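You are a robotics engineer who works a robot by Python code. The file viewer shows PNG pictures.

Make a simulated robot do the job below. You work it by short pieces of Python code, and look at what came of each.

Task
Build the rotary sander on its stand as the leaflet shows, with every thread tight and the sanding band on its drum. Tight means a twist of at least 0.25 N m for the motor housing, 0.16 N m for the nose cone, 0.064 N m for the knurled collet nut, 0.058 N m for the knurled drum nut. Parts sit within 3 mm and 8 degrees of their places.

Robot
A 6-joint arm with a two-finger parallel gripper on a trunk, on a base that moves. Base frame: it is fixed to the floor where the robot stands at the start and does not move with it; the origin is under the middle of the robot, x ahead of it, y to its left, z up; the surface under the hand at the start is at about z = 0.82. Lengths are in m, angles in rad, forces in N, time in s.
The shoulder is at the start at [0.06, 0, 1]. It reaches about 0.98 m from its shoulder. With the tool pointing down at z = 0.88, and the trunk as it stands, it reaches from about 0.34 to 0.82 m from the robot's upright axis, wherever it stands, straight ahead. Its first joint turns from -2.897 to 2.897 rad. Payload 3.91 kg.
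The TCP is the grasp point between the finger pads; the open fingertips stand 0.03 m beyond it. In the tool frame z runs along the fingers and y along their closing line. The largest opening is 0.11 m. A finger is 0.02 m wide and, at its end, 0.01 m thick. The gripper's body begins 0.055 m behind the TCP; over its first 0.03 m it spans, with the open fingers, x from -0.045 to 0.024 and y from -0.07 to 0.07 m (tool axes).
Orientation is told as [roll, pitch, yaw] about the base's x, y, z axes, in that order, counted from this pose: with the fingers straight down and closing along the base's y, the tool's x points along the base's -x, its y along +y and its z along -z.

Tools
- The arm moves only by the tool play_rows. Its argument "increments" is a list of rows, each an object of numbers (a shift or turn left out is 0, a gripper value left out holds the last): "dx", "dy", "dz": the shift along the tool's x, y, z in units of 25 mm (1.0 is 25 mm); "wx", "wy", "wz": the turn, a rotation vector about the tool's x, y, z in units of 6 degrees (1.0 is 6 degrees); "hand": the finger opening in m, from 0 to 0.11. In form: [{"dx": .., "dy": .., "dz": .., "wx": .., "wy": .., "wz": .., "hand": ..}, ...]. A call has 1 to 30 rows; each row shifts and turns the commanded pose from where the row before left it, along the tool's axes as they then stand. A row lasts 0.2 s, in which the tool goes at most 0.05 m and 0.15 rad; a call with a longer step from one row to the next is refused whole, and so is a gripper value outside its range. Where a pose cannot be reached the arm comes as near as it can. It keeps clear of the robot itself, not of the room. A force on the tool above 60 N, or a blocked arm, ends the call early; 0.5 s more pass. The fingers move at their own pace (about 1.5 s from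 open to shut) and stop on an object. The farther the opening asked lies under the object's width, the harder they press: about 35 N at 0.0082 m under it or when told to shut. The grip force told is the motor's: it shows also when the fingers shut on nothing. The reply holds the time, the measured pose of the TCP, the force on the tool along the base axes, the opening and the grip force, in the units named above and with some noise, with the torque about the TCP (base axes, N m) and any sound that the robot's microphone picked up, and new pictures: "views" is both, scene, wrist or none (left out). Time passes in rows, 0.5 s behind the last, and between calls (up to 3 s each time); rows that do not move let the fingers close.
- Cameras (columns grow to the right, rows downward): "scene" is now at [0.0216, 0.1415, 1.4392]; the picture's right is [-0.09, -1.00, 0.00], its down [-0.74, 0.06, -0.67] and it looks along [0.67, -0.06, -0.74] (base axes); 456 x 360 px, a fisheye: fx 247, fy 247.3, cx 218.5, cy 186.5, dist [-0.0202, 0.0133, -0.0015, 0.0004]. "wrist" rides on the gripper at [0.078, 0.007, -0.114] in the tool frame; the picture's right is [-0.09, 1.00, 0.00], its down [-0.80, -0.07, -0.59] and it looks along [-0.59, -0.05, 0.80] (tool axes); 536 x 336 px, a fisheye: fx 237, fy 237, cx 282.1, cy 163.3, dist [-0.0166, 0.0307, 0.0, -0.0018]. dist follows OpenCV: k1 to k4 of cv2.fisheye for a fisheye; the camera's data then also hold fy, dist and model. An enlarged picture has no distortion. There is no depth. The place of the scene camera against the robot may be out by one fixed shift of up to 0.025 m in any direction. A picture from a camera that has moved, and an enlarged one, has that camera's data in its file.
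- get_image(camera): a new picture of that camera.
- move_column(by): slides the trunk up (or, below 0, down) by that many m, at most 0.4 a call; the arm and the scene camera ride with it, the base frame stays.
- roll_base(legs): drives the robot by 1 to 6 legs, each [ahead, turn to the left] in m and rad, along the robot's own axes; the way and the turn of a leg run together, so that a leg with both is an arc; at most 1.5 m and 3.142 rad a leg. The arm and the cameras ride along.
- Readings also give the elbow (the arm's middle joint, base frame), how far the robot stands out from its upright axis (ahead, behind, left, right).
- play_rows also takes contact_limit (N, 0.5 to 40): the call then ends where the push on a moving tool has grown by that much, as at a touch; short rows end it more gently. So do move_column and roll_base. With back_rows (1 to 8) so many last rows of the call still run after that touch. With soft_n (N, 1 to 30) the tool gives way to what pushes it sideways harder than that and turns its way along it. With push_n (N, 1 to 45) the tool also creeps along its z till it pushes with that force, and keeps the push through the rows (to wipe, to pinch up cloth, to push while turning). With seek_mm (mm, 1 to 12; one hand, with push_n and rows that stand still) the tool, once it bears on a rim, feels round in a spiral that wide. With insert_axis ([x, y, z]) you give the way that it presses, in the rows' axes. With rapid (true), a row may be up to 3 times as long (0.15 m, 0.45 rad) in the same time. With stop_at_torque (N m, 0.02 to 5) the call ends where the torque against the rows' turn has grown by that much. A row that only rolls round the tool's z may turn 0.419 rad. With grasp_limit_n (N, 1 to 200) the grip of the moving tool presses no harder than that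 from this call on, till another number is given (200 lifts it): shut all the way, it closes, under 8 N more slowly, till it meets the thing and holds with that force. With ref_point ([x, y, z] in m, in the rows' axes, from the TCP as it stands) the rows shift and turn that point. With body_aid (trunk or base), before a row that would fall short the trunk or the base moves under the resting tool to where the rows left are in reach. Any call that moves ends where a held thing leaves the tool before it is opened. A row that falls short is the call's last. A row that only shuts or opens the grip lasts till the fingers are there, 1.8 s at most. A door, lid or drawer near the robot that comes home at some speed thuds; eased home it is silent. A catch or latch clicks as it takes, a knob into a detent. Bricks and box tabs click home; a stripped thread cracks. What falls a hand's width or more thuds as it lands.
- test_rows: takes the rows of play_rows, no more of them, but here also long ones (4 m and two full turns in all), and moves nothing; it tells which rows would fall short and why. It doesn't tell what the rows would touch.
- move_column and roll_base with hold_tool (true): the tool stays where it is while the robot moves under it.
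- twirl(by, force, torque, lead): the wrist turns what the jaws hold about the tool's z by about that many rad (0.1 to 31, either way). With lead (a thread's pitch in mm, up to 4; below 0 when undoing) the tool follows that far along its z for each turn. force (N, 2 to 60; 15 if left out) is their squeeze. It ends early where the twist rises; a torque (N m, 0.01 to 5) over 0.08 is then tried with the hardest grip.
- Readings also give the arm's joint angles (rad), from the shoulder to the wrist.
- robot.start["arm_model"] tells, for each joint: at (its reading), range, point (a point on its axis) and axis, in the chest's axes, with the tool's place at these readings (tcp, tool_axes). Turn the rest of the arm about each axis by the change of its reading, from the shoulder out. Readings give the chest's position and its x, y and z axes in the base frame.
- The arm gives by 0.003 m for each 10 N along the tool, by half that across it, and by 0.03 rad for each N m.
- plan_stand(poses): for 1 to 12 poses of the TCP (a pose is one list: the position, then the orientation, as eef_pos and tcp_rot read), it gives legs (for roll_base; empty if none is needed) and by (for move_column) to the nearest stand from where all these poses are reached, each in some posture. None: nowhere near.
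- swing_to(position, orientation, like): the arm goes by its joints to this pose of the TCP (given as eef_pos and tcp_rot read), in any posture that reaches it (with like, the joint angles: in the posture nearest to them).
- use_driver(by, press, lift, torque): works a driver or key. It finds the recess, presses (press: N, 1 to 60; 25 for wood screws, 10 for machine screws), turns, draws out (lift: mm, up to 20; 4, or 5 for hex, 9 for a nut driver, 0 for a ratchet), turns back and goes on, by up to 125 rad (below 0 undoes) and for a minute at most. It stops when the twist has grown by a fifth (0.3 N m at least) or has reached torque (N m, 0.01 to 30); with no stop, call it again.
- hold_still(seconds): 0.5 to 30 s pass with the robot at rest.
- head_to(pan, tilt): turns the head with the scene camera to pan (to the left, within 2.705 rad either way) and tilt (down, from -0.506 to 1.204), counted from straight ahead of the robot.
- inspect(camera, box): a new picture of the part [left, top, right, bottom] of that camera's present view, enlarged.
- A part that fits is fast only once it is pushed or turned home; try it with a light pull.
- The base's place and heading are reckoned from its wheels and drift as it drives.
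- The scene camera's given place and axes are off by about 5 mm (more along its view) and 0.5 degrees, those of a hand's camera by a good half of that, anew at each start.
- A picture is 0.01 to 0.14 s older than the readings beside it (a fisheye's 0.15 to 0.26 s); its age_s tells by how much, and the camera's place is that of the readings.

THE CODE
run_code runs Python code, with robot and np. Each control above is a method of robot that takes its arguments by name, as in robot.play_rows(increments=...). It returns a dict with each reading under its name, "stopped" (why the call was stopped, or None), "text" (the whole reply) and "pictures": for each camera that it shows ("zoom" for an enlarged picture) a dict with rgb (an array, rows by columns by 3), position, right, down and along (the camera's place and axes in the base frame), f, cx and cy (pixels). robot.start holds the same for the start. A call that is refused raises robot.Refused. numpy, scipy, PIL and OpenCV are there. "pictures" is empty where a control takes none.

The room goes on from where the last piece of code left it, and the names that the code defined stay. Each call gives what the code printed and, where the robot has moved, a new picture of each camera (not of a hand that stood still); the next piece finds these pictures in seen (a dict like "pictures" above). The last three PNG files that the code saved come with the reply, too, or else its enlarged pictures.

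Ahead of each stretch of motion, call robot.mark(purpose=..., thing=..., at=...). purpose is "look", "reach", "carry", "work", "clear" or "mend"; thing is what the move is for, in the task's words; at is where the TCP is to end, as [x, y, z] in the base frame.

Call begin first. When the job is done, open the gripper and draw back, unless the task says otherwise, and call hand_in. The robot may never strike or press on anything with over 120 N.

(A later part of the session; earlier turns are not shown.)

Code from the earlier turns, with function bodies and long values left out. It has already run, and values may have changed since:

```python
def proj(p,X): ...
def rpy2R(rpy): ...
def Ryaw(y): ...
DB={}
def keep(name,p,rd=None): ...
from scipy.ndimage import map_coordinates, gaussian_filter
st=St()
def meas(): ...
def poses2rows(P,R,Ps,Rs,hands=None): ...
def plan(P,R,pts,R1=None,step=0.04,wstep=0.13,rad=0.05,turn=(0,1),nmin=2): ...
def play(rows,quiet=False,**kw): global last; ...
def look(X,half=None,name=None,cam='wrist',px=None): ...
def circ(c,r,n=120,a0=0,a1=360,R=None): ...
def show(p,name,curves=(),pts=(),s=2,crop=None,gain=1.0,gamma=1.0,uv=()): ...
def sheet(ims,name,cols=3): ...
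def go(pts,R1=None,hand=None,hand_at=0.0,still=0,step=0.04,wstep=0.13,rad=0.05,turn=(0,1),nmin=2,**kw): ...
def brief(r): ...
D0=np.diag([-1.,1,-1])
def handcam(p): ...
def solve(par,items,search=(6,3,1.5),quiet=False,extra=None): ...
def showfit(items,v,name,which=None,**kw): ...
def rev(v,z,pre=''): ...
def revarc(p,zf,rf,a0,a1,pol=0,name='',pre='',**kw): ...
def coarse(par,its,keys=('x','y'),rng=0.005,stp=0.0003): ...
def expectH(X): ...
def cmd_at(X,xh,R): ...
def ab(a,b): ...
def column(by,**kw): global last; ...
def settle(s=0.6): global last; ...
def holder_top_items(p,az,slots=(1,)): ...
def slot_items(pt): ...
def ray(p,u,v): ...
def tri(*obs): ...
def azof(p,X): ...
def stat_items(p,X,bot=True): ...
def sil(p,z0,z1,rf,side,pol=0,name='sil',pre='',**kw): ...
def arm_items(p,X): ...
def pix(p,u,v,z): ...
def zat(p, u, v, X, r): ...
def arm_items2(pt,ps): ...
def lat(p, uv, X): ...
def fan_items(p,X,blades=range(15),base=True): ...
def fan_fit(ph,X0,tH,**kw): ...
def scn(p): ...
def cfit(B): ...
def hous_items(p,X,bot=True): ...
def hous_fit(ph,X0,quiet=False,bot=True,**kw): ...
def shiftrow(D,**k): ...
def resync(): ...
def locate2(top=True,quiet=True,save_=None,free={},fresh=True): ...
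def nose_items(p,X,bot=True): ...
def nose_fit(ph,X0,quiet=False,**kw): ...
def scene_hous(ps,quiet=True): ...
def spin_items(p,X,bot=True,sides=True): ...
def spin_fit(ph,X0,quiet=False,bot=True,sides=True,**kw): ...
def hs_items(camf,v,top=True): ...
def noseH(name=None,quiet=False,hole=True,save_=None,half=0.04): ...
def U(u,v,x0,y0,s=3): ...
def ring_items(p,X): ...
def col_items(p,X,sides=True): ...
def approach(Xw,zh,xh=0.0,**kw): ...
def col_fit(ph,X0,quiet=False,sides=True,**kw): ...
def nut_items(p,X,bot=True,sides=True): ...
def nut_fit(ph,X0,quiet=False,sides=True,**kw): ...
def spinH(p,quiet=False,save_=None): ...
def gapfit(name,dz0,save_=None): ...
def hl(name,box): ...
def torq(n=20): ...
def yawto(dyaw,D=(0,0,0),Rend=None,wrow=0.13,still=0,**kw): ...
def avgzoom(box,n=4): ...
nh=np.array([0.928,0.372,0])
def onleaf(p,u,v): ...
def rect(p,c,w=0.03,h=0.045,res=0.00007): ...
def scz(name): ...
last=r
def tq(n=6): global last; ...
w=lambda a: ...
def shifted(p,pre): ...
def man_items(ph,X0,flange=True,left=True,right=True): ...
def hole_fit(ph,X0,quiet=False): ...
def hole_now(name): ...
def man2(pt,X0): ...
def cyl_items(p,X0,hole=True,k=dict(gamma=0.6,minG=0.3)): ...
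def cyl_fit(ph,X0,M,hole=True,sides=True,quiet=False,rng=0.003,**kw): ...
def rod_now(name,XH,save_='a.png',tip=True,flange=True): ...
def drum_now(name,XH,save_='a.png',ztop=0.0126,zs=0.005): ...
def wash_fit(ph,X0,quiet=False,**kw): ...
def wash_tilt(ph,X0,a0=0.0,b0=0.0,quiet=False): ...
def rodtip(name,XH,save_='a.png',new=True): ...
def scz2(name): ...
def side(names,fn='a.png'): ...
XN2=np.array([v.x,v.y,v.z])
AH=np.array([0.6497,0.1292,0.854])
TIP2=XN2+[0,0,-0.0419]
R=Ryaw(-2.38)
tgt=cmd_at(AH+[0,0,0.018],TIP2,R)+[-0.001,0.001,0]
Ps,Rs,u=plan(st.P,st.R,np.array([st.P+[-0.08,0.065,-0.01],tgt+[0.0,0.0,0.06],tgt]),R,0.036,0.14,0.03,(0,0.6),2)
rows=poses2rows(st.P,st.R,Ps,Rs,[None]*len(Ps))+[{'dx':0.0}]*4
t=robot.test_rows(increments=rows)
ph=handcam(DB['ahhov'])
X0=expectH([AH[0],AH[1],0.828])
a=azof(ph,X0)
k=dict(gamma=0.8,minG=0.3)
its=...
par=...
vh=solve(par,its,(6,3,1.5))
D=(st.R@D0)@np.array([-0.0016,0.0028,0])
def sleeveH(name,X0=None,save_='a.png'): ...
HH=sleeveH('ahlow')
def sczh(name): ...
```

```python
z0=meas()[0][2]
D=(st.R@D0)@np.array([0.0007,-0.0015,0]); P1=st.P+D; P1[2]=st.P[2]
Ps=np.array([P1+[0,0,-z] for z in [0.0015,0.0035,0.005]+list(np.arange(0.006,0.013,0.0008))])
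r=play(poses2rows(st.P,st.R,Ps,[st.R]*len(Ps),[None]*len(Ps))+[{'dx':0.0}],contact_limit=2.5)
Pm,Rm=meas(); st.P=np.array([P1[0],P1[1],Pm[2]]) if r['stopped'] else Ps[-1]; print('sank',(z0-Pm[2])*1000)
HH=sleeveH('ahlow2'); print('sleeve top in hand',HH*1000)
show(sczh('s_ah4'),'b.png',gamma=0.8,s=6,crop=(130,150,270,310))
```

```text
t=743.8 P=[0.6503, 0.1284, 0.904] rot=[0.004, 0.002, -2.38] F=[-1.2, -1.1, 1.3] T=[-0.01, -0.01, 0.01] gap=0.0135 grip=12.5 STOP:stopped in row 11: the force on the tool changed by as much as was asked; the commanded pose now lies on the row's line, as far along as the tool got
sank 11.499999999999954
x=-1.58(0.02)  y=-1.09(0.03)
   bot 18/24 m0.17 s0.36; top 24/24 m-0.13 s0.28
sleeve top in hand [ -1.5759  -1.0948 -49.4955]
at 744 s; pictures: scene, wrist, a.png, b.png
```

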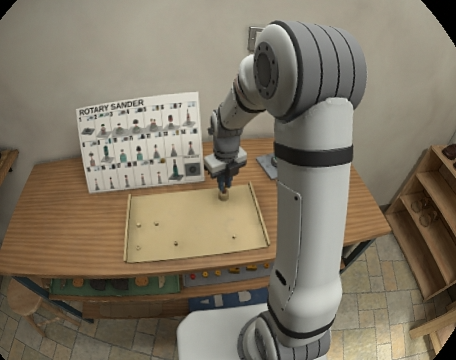

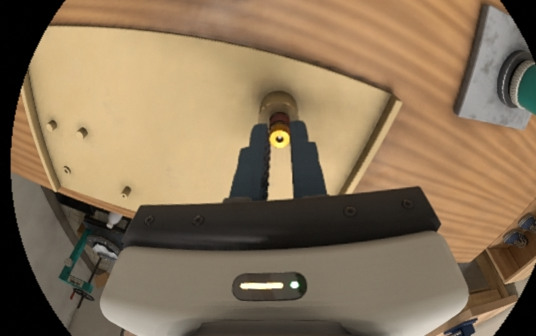

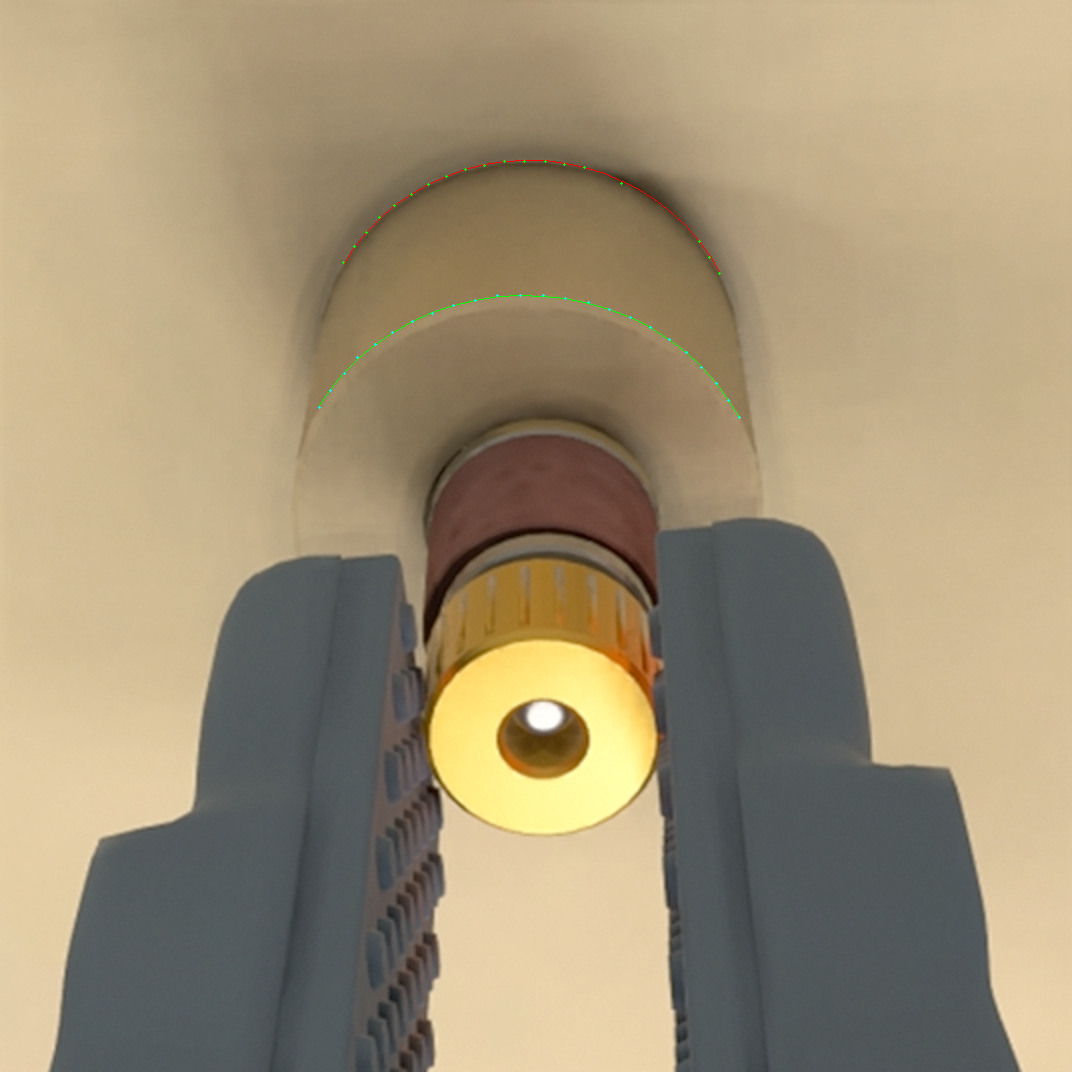

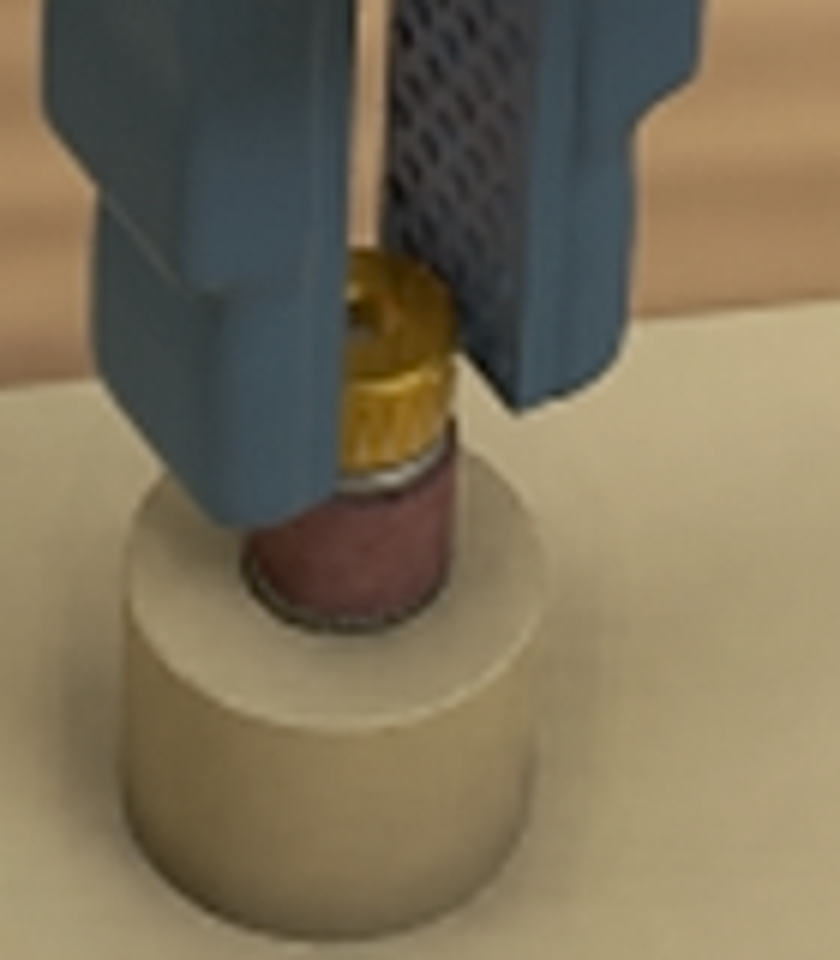

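```python
robot.mark(purpose="work",thing="knurled drum nut",at=[0.6505,0.129,0.904])
r=play([{'hand':0.024},{'dx':0.0}],quiet=True)
D=(st.R@D0)@np.array([-0.001,-0.0004,0]); st.R=rpy2R(last['tcp_rot'])
r=yawto(5.5,D=(D[0],D[1],0.0),still=3); print(last['joint angles'])
def nutH(name,z=-0.0327,save_='a.png'):
    p=look(meas()[0]+[0,0,-0.036],0.02,name); ph=handcam(p); X0=np.array([0,0,z]); a=azof(ph,X0); k=dict(gamma=0.7,minG=0.3)
    its=[revarc(ph,0.0096,0.00695,a+120,a+240,0,'far',n=18,**k),revarc(ph,0.0101,0.00274,0,360,0,'hole',n=24,**k),revarc(ph,0.0005,0.00695,a-45,a+45,0,'bot',n=14,w=0.5,**k)]
    par=dict(x=(0,0.003),y=(0,0.003),z=z)
    v=solve(coarse(par,its,rng=0.004,stp=0.0002),its,(3,2,1.2))
    it2=[revarc(ph,'zt',0.0012,a+100,a+260,0,'tip',n=10,gamma=1.0,minG=0.5)]
    showfit(its,v,save_,crop=(150,130,390,430),s=3.5,gamma=0.7); return np.array([v.x,v.y,v.z])
XN3=nutH('dn3'); HH=sleeveH('ahlow3',save_=None); print('sleeve',HH*1000)
show(sczh('s_ah5'),'b.png',gamma=0.8,s=6,crop=(130,150,270,310))
```

```text
t=749.2 P=[0.6502, 0.1308, 0.9054] rot=[-0.003, 0.0, 3.119] F=[-0.4, 0.3, -0.9] T=[0.01, -0.03, -0.03] gap=0.0236 grip=0.1 meanF=[-0.4, 0.08, -0.09]
[-0.129, 0.387, 0.0, 2.005, 0.002, 0.747, -2.651]
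x=-1.99(0.02)  y=1.71(0.02)
   far 18/18 m-0.15 s0.28; hole 18/24 m-0.02 s0.59; bot 14/14 m-0.06 s0.14
x=-1.00(0.02)  y=1.02(0.04)
   bot 17/24 m-0.08 s0.41; top 16/24 m0.11 s0.43
sleeve [ -0.9979   1.0173 -50.8948]
at 749 s; pictures: scene, wrist, a.png, b.png
```

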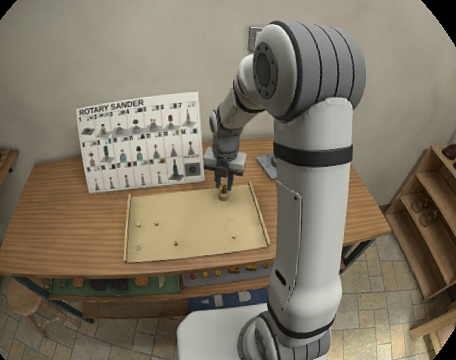

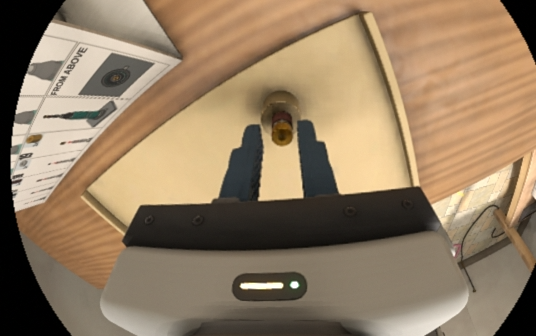

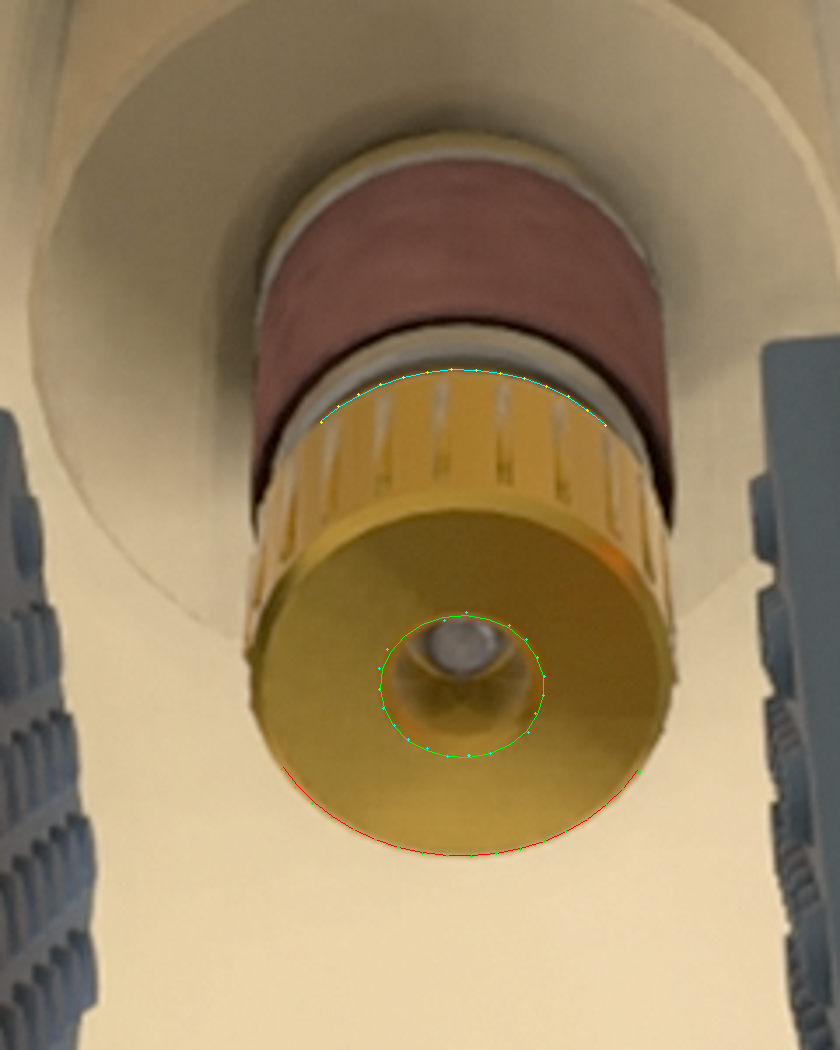

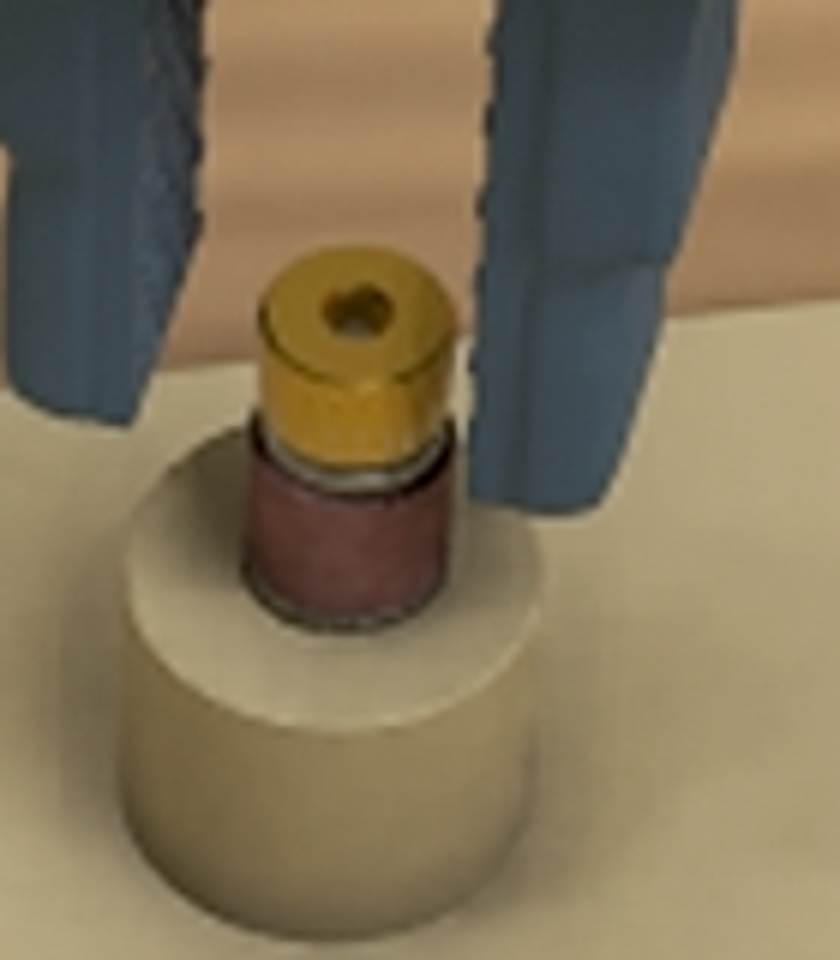

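```python
D=(st.R@D0)@np.array([-0.0011,0.0013,-0.0012])
r=play([shiftrow(D*0.5),shiftrow(D*0.5),{'dx':0.0},{'hand':0.0},{'dx':0.0},{'dx':0.0}]+[{'dz':0.06}]*4+[{'dx':0.0}]*3,grasp_limit_n=200); st.P=st.P+D+[0,0,-0.006]
def tipdepth(name,z=-0.0327,save_=None):
    ph=handcam(DB[name]); X0=np.array([0,0,z]); a=azof(ph,X0); k=dict(gamma=0.7,minG=0.3)
    its=[revarc(ph,0.0096,0.00695,a+130,a+230,0,'far',n=18,**k),revarc(ph,0.0101,0.00274,0,360,0,'hole',n=24,**k),revarc(ph,0.0005,0.00695,a-45,a+45,0,'bot',n=14,w=0.5,**k)]
    v=solve(coarse(dict(x=(0,0.003),y=(0,0.003),z=z),its,rng=0.003,stp=0.0002),its,(3,2,1.2),quiet=True)
    zs=np.arange(0.005,0.0112,0.00005); g=gaussian_filter(ph['rgb'].astype(float).mean(2),0.8)
    from scipy.ndimage import map_coordinates
    def ring(z,r_): q=proj(ph,circ(rev(v,z),r_,9,a+140,a+220)); return map_coordinates(g,[q[:,1],q[:,0]],order=1).mean()
    pr=np.array([ring(z,0.0010)-ring(z,0.0014) for z in zs]); zt=zs[np.argmax(pr)]
    print(name,'nut in hand %.2f %.2f'%(v.x*1000,v.y*1000),'tip below nut top %.2f'%((0.0101-zt)*1000))
    return show(ph,save_,[i.fun(v) for i in its]+[circ(rev(v,zt),0.0012)],crop=(150,130,390,430),s=2.5,gamma=0.7)
look(meas()[0]+[0,0,-0.036],0.02,'dn4')
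sheet([tipdepth('dn2'),tipdepth('dn3',z=-0.0341),tipdepth('dn4')],'a.png',3)
show(sczh('s_ah6'),'b.png',gamma=0.8,s=6,crop=(130,150,270,310))
```

```text
t=752.1 P=[0.6518, 0.129, 0.9032] rot=[-0.003, 0.001, 3.119] F=[-0.6, -0.3, 12.8] T=[-0.06, 0.06, 0.03] gap=0.0128 grip=35.2 meanF=[-1.29, -1.01, 12.64]
dn2 nut in hand -0.84 0.04 tip below nut top 3.05
dn3 nut in hand -1.11 1.68 tip below nut top 3.55
dn4 nut in hand 0.96 -0.05 tip below nut top 3.75
at 752 s; pictures: scene, wrist, a.png, b.png
```

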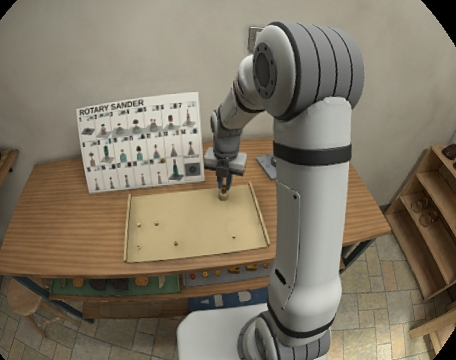

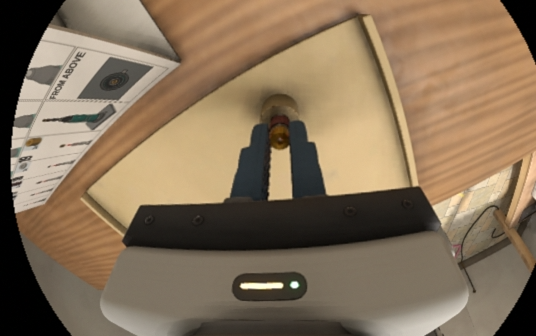

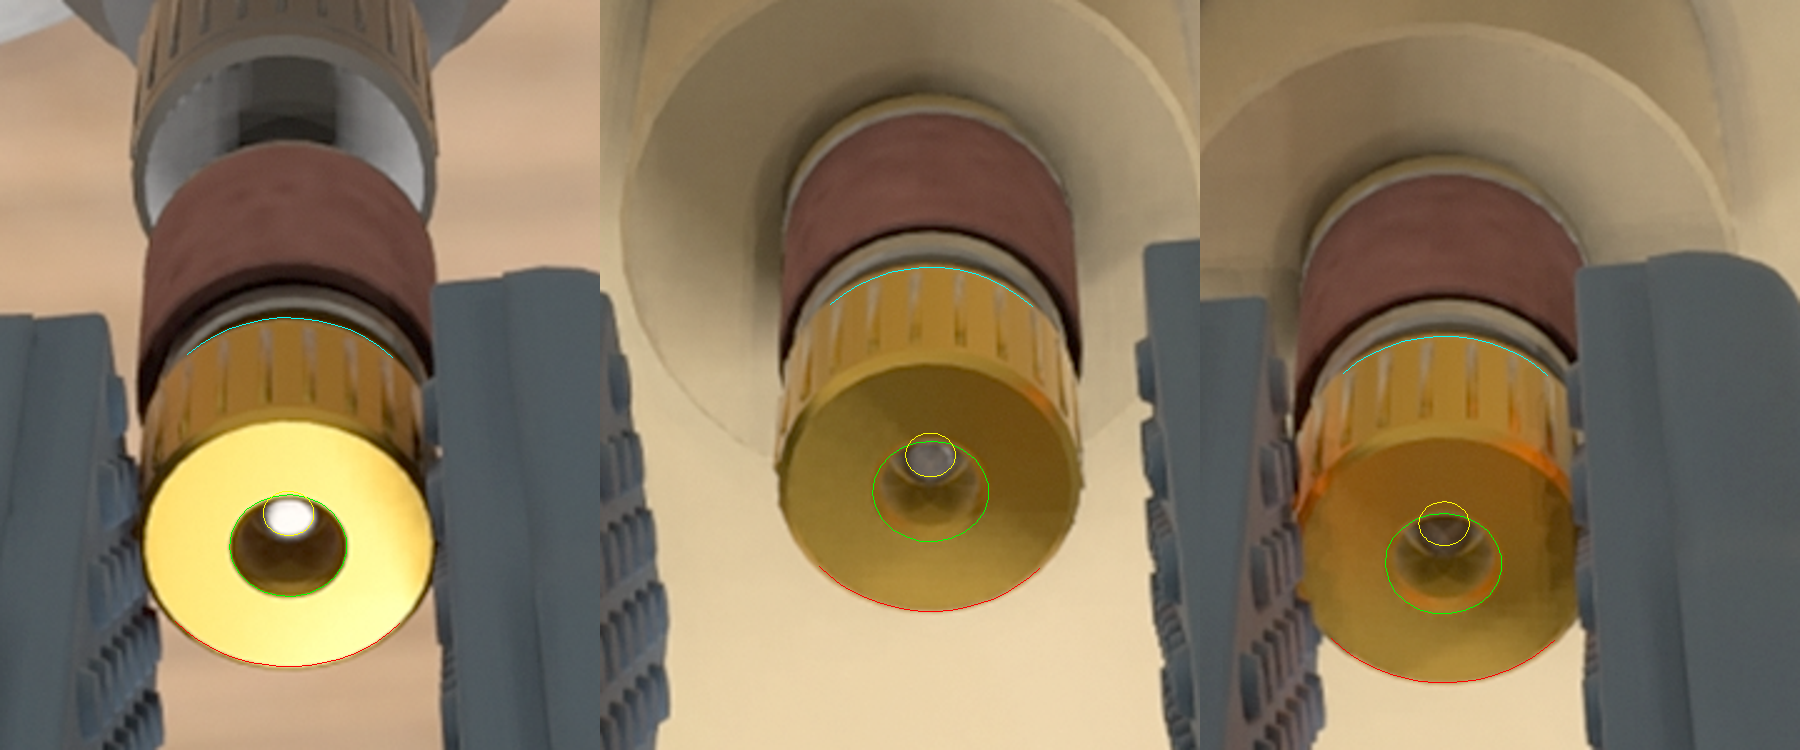

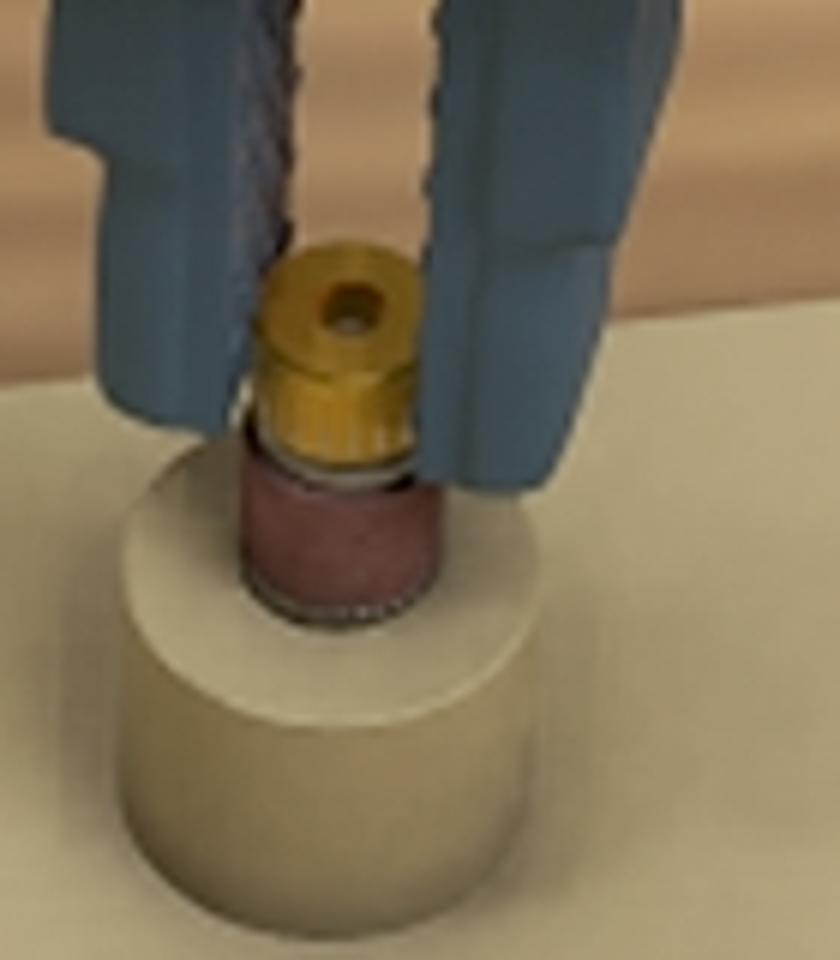

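```python
def stroke(total,thr,xh=0.0,sink=0.0007,rate=0.3):
    n=int(np.ceil((total-0.45)/rate)); ws=[0.1,0.2]+[(total-0.45)/n]*n+[0.15]
    rows=[{'wz':w(a),'dz':sink*a/total/0.025} for a in ws]+[{'dx':0.0}]*2
    r=play(rows,stop_at_torque=thr,ref_point=[-xh,0,0.028]); print(last['joint angles']); return r
w=lambda a:a/np.radians(6)
r=stroke(5.45,0.06,xh=0.0008)
look(meas()[0]+[0,0,-0.036],0.02,'dn5'); sheet([tipdepth('dn4'),tipdepth('dn5')],'a.png',2)
show(sczh('s_ah7'),'b.png',gamma=0.8,s=6,crop=(130,150,270,310))
```

```text
t=756.6 P=[0.6524, 0.1307, 0.9039] rot=[0.005, 0.0, -2.332] F=[0.6, -1.2, 11.6] T=[-0.02, -0.07, 0.03] gap=0.0128 grip=34.9 meanF=[0.26, -0.5, 11.81]
[-0.129, 0.396, 0.0, 2.002, -0.005, 0.74, 2.805]
dn4 nut in hand 0.96 -0.05 tip below nut top 3.75
dn5 nut in hand 1.07 -0.07 tip below nut top 2.05
at 757 s; pictures: scene, wrist, a.png, b.png
```

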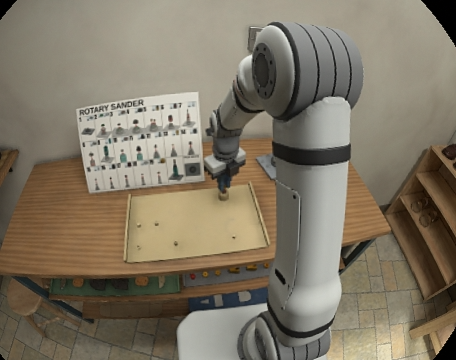

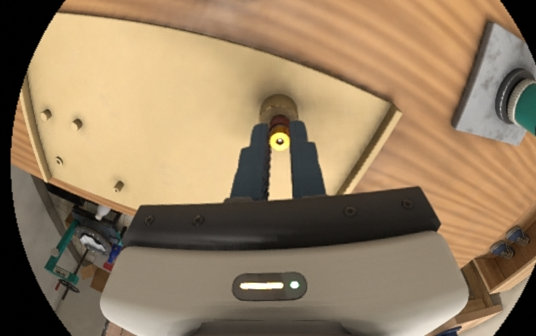

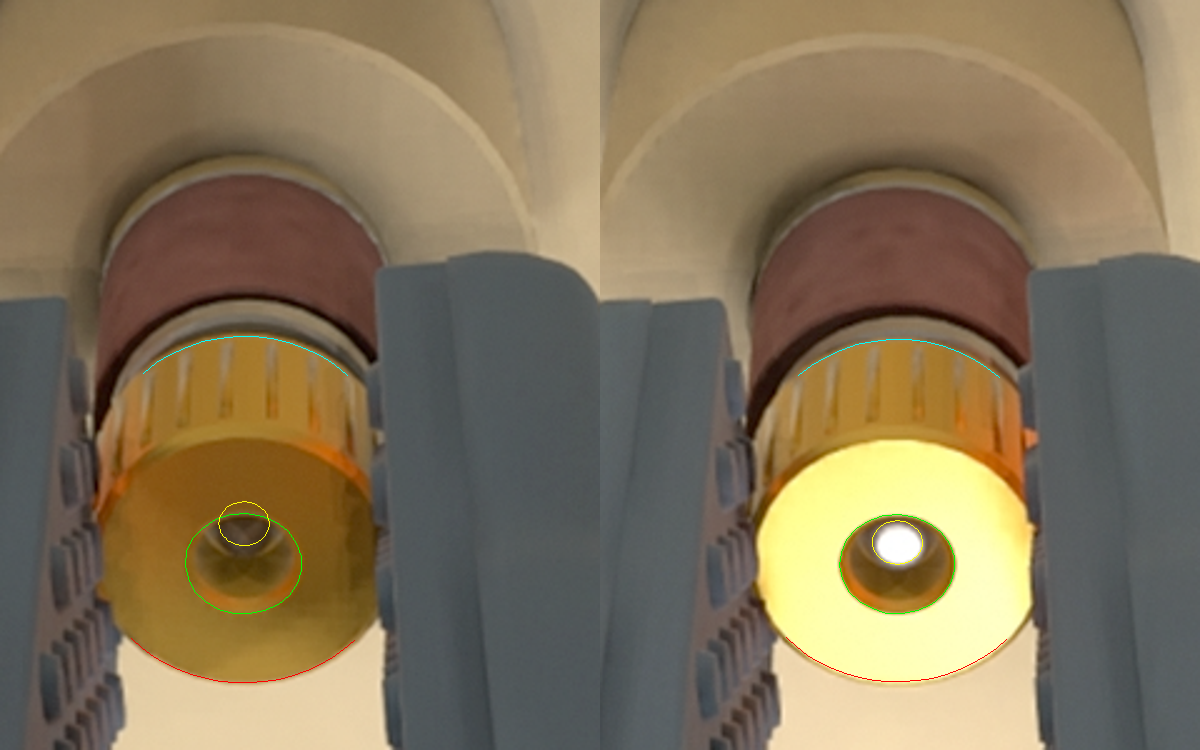

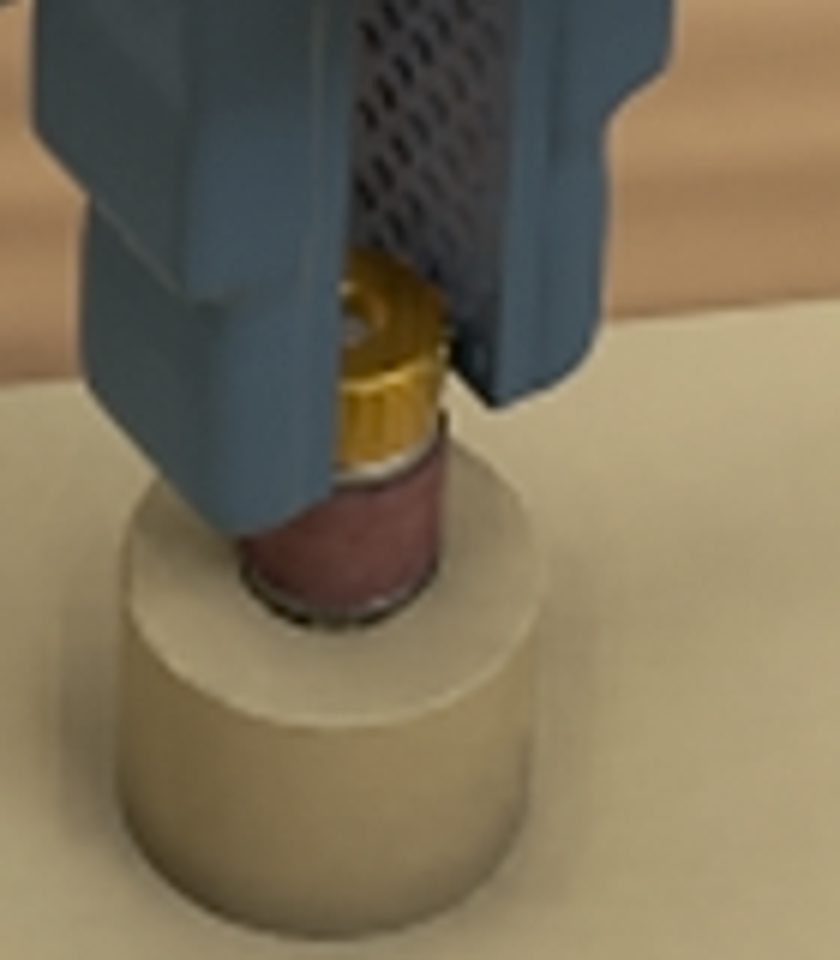

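```python
r=play([{'dz':-0.12},{'dz':-0.12},{'hand':0.024},{'dx':0.0}],quiet=True); print(brief(last))
resync(); st.R=rpy2R(last['tcp_rot'])
D=(st.R@D0)@np.array([0.0008,0.0,0])
r=yawto(5.45,D=(D[0],D[1],-0.0005),still=3); print(last['joint angles'])
look(meas()[0]+[0,0,-0.036],0.02,'dn6'); zc=-0.0327-(meas()[0][2]-0.9032)-0.0011; print(zc); tipdepth('dn6',z=zc,save_='a.png')
HH=sleeveH('ahlow4',save_=None); print('sleeve',HH*1000)
show(sczh('s_ah8'),'b.png',gamma=0.8,s=6,crop=(130,150,270,310))
```

```text
t=757.7 P=[0.6521, 0.1306, 0.903] rot=[0.002, -0.003, -2.334] F=[-0.9, 0.2, -0.3] T=[-0.02, 0.02, 0.06] gap=0.0238 grip=0.0 meanF=[-0.35, -0.22, 0.25]
t=762.0 P=[0.6508, 0.1294, 0.9029] rot=[-0.003, -0.002, 3.121] F=[0.6, 0.1, -0.2] T=[-0.01, -0.03, 0.0] gap=0.0238 grip=0.2 meanF=[0.09, -0.27, -0.15]
[-0.126, 0.393, 0.0, 2.005, 0.005, 0.744, -2.658]
-0.03350000000000003
dn6 nut in hand -0.78 0.04 tip below nut top 2.65
x=-0.54(0.03)  y=0.30(0.04)
   bot 22/24 m0.11 s0.58; top 16/24 m0.08 s0.51
sleeve [ -0.5397   0.2986 -48.401 ]
at 762 s; pictures: scene, wrist, a.png, b.png
```

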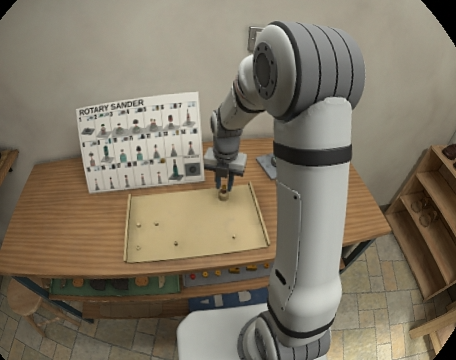

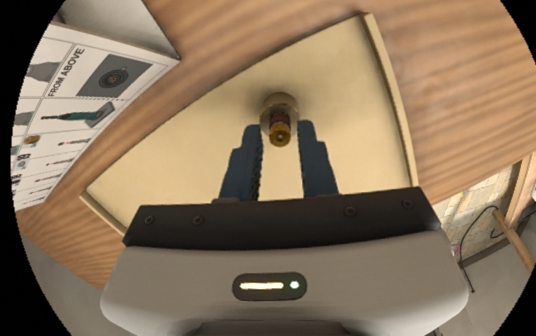

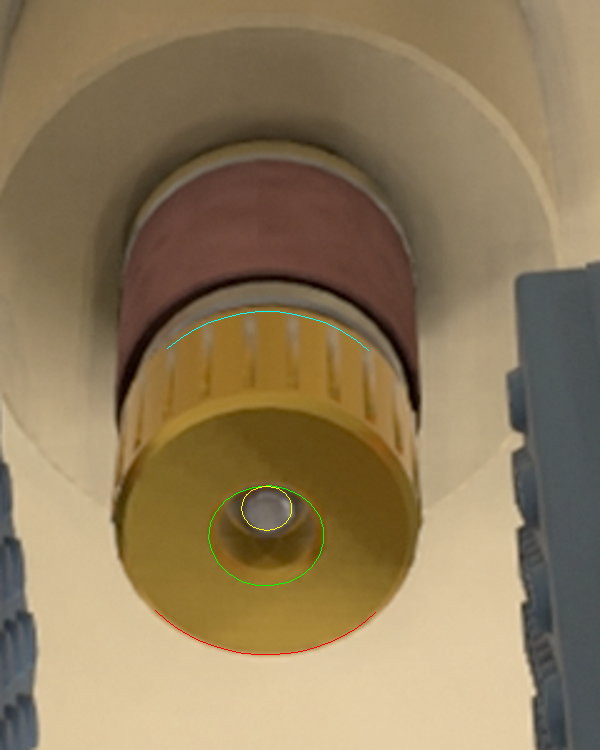

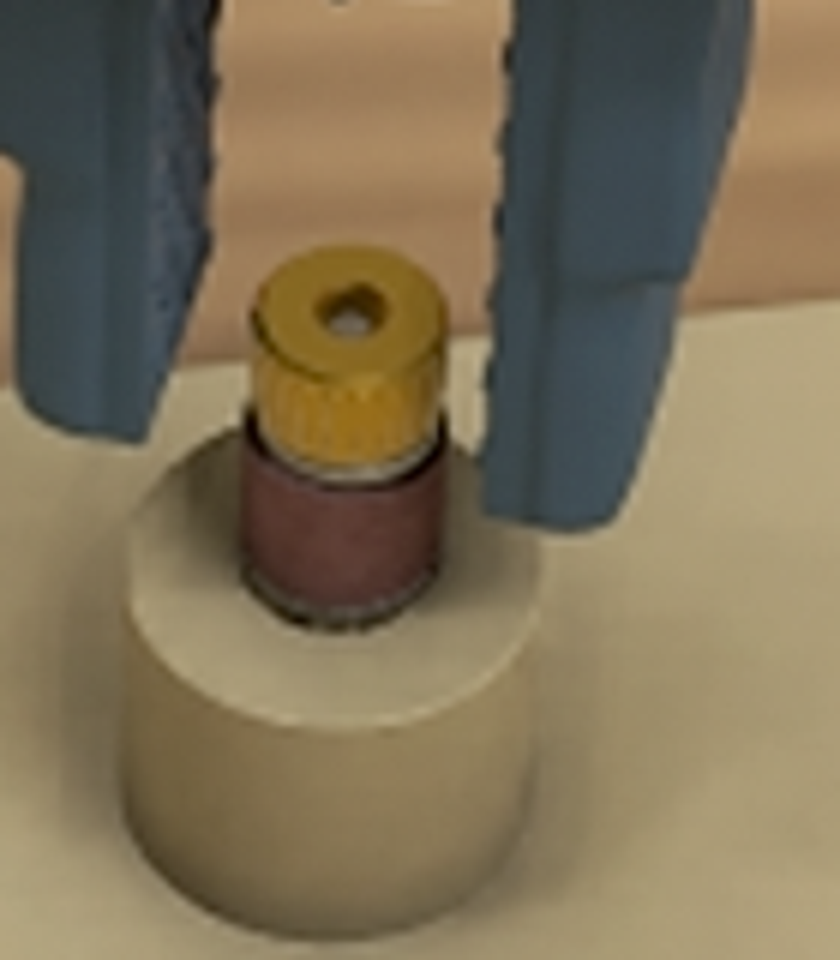

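```python
r=play([{'hand':0.0},{'dx':0.0},{'dx':0.0}]+[{'dz':0.07}]*5+[{'dx':0.0}]*2)
r=stroke(5.45,0.075,xh=-0.0003,sink=0.001,rate=0.22)
look(meas()[0]+[0,0,-0.036],0.02,'dn7'); sheet([tipdepth('dn5'),tipdepth('dn7')],'a.png',2)
show(sczh('s_ah9'),'b.png',gamma=0.8,s=6,crop=(130,150,270,310))
```

```text
t=764.6 P=[0.6505, 0.129, 0.9017] rot=[-0.005, 0.002, 3.121] F=[-1.0, -0.1, 18.9] T=[-0.02, 0.06, 0.01] gap=0.0129 grip=34.6 meanF=[-1.71, -0.62, 19.14]
t=770.3 P=[0.6516, 0.1287, 0.8997] rot=[-0.001, 0.007, -2.328] F=[-0.9, -1.2, 16.5] T=[0.02, 0.03, -0.03] gap=0.0128 grip=35.4 meanF=[-1.7, -0.7, 16.86]
[-0.122, 0.396, 0.0, 2.009, 0.009, 0.73, 2.784]
dn5 nut in hand 1.07 -0.07 tip below nut top 2.05
dn7 nut in hand -0.54 -0.15 tip below nut top 1.15
at 770 s; pictures: scene, wrist, a.png, b.png
```

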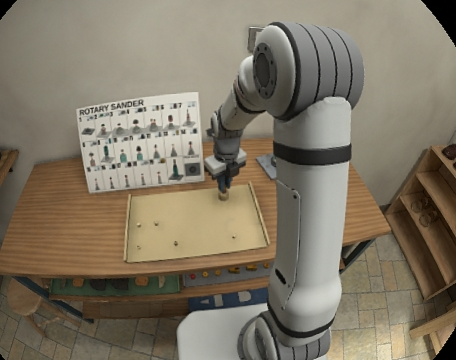

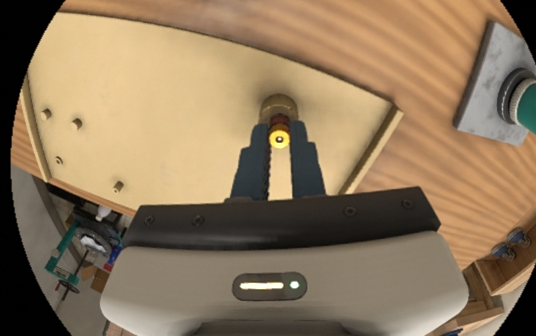

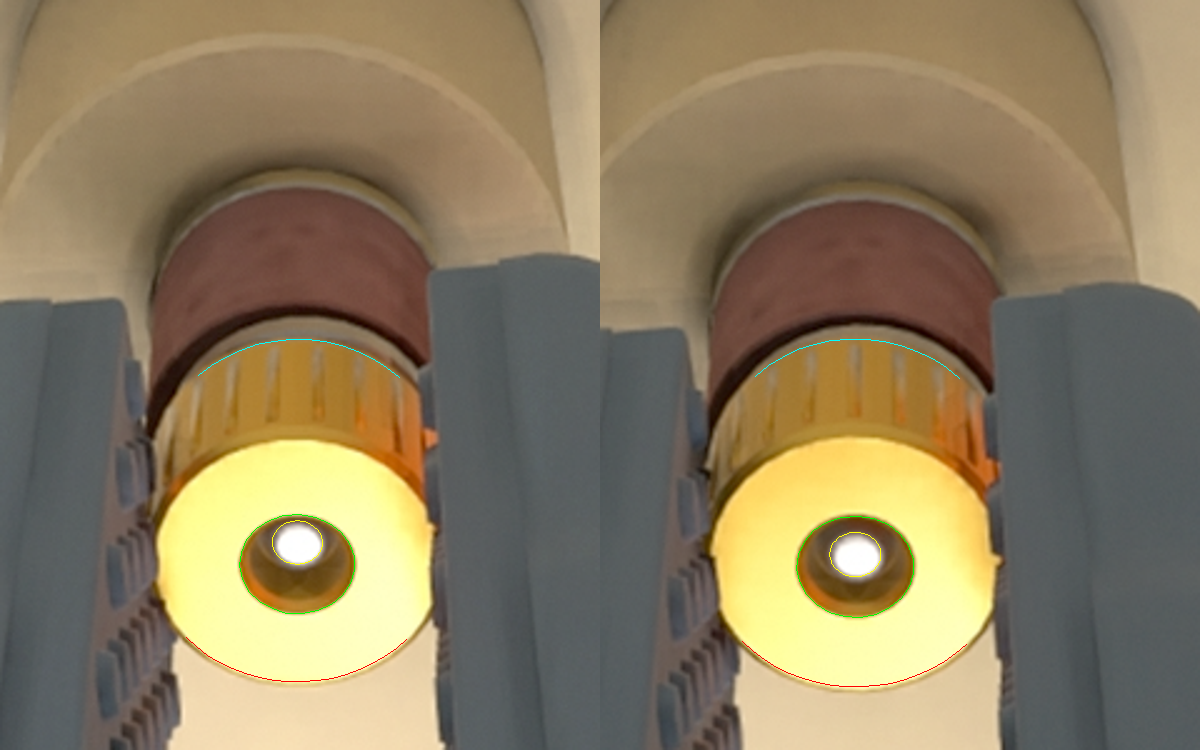

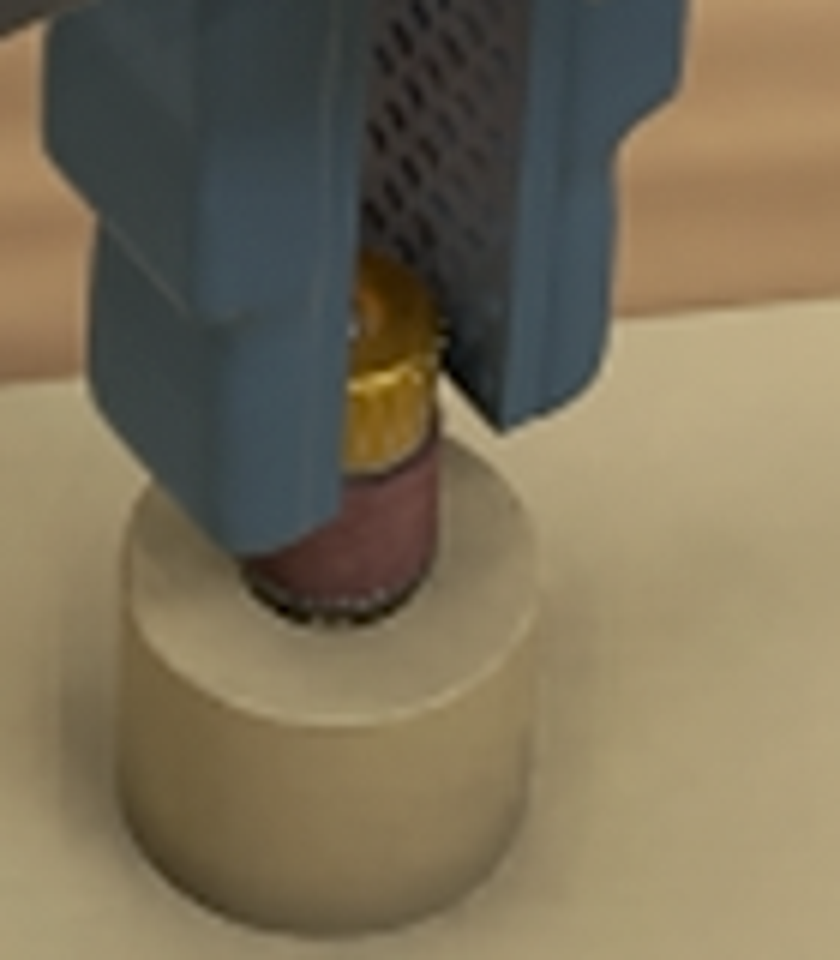

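```python
r=play([{'dz':-0.17},{'dz':-0.17},{'hand':0.024},{'dx':0.0}],quiet=True); print(brief(last))
resync(); st.R=rpy2R(last['tcp_rot'])
D=(st.R@D0)@np.array([-0.0004,0.0,0])
r=yawto(4.5,D=(D[0],D[1],0.9017-meas()[0][2]),still=3); print(last['joint angles'])
look(meas()[0]+[0,0,-0.036],0.02,'dn8'); zc=-0.0326-(meas()[0][2]-0.9019); print(zc); tipdepth('dn8',z=zc,save_='a.png')
HH=sleeveH('ahlow5',save_=None); print('sleeve',HH*1000)
show(sczh('s_ah10'),'b.png',gamma=0.8,s=6,crop=(130,150,270,310))
```

```text
t=771.4 P=[0.651, 0.1294, 0.9031] rot=[-0.004, 0.005, -2.335] F=[0.6, 0.4, 0.0] T=[0.02, 0.0, 0.04] gap=0.0239 grip=0.0 meanF=[0.15, 0.15, 0.33]
t=775.1 P=[0.6508, 0.1281, 0.9008] rot=[0.001, -0.002, 2.168] F=[0.5, 0.7, 0.5] T=[-0.03, -0.03, 0.0] gap=0.0239 grip=0.0 meanF=[0.2, -0.27, 0.07]
[-0.124, 0.396, 0.0, 2.005, 0.003, 0.742, -1.705]
-0.03150000000000001
dn8 nut in hand 0.31 -1.21 tip below nut top 1.65
x=0.17(0.02)  y=-0.02(0.02)
   bot 23/24 m-0.20 s0.29; top 24/24 m0.13 s0.20
sleeve [  0.1736  -0.0182 -46.3032]
at 775 s; pictures: scene, wrist, a.png, b.png
```

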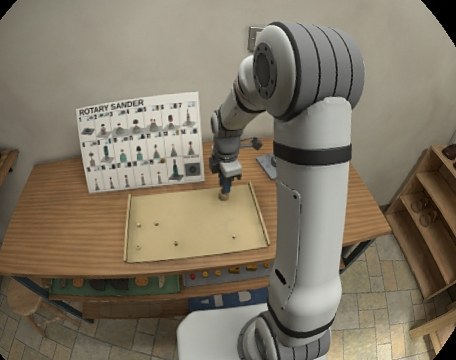

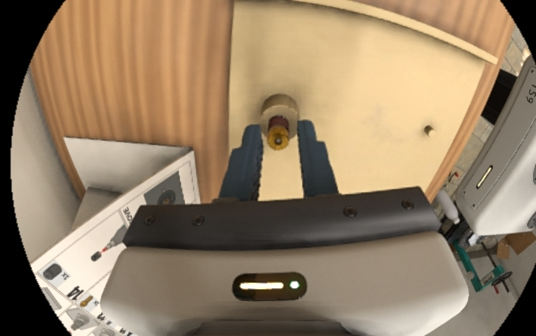

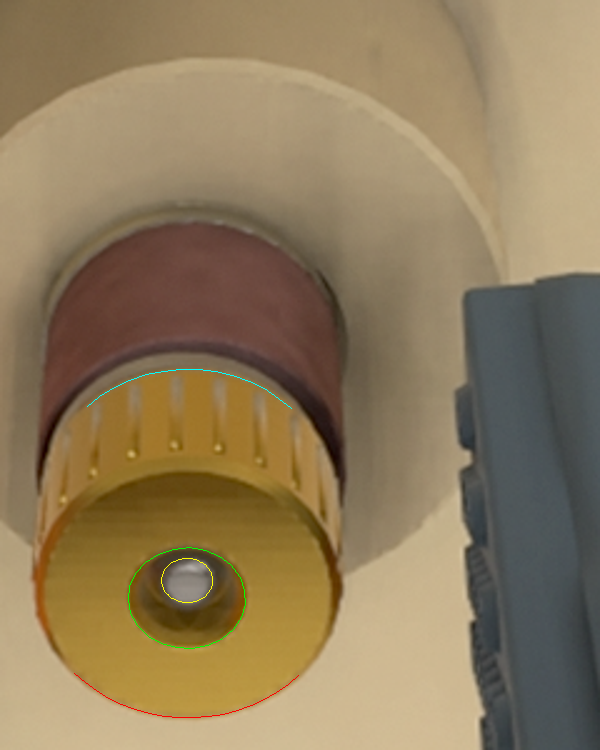

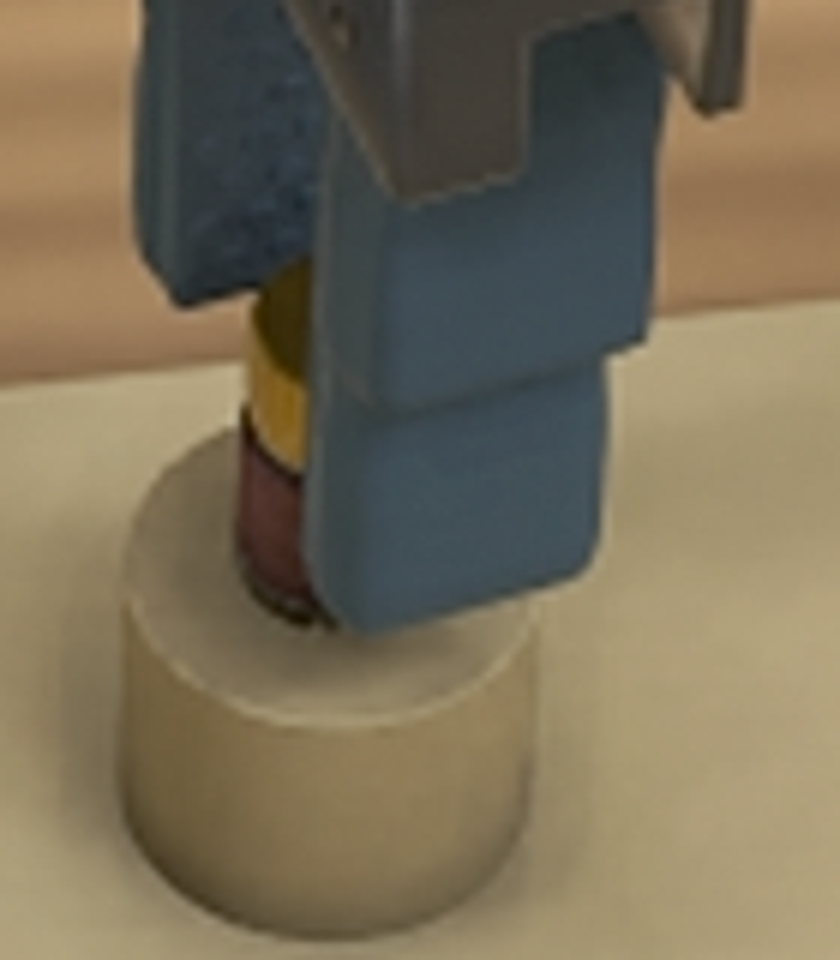

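```python
r=play([{'dz':-0.04},{'hand':0.0},{'dx':0.0},{'dx':0.0}]+[{'dz':0.075}]*5+[{'dx':0.0}]*2)
y0=last['tcp_rot'][2]
r=play([{'wz':w(0.09),'dz':0.0007}]*28+[{'dx':0.0}],stop_at_torque=0.075); print('turned',y0-last['tcp_rot'][2],last['joint angles'])
look(meas()[0]+[0,0,-0.036],0.02,'dn9'); sheet([tipdepth('dn8',z=zc),tipdepth('dn9')],'a.png',2)
show(sczh('s_ah11'),'b.png',gamma=0.8,s=6,crop=(130,150,270,310))
```

```text
t=777.8 P=[0.6519, 0.1302, 0.9007] rot=[0.0, -0.003, 2.166] F=[-3.3, -1.3, 20.6] T=[-0.01, 0.1, 0.0] gap=0.0131 grip=34.9 meanF=[-3.48, -1.59, 20.38]
t=783.8 P=[0.6511, 0.1299, 0.9002] rot=[0.006, -0.006, -0.354] F=[-0.3, 2.0, 16.4] T=[0.06, -0.04, 0.0] gap=0.013 grip=34.5
turned 2.52 [-0.126, 0.398, 0.0, 2.009, 0.002, 0.726, 0.82]
dn8 nut in hand 0.31 -1.21 tip below nut top 1.65
dn9 nut in hand 1.09 -0.10 tip below nut top 0.80
at 784 s; pictures: scene, wrist, a.png, b.png
```

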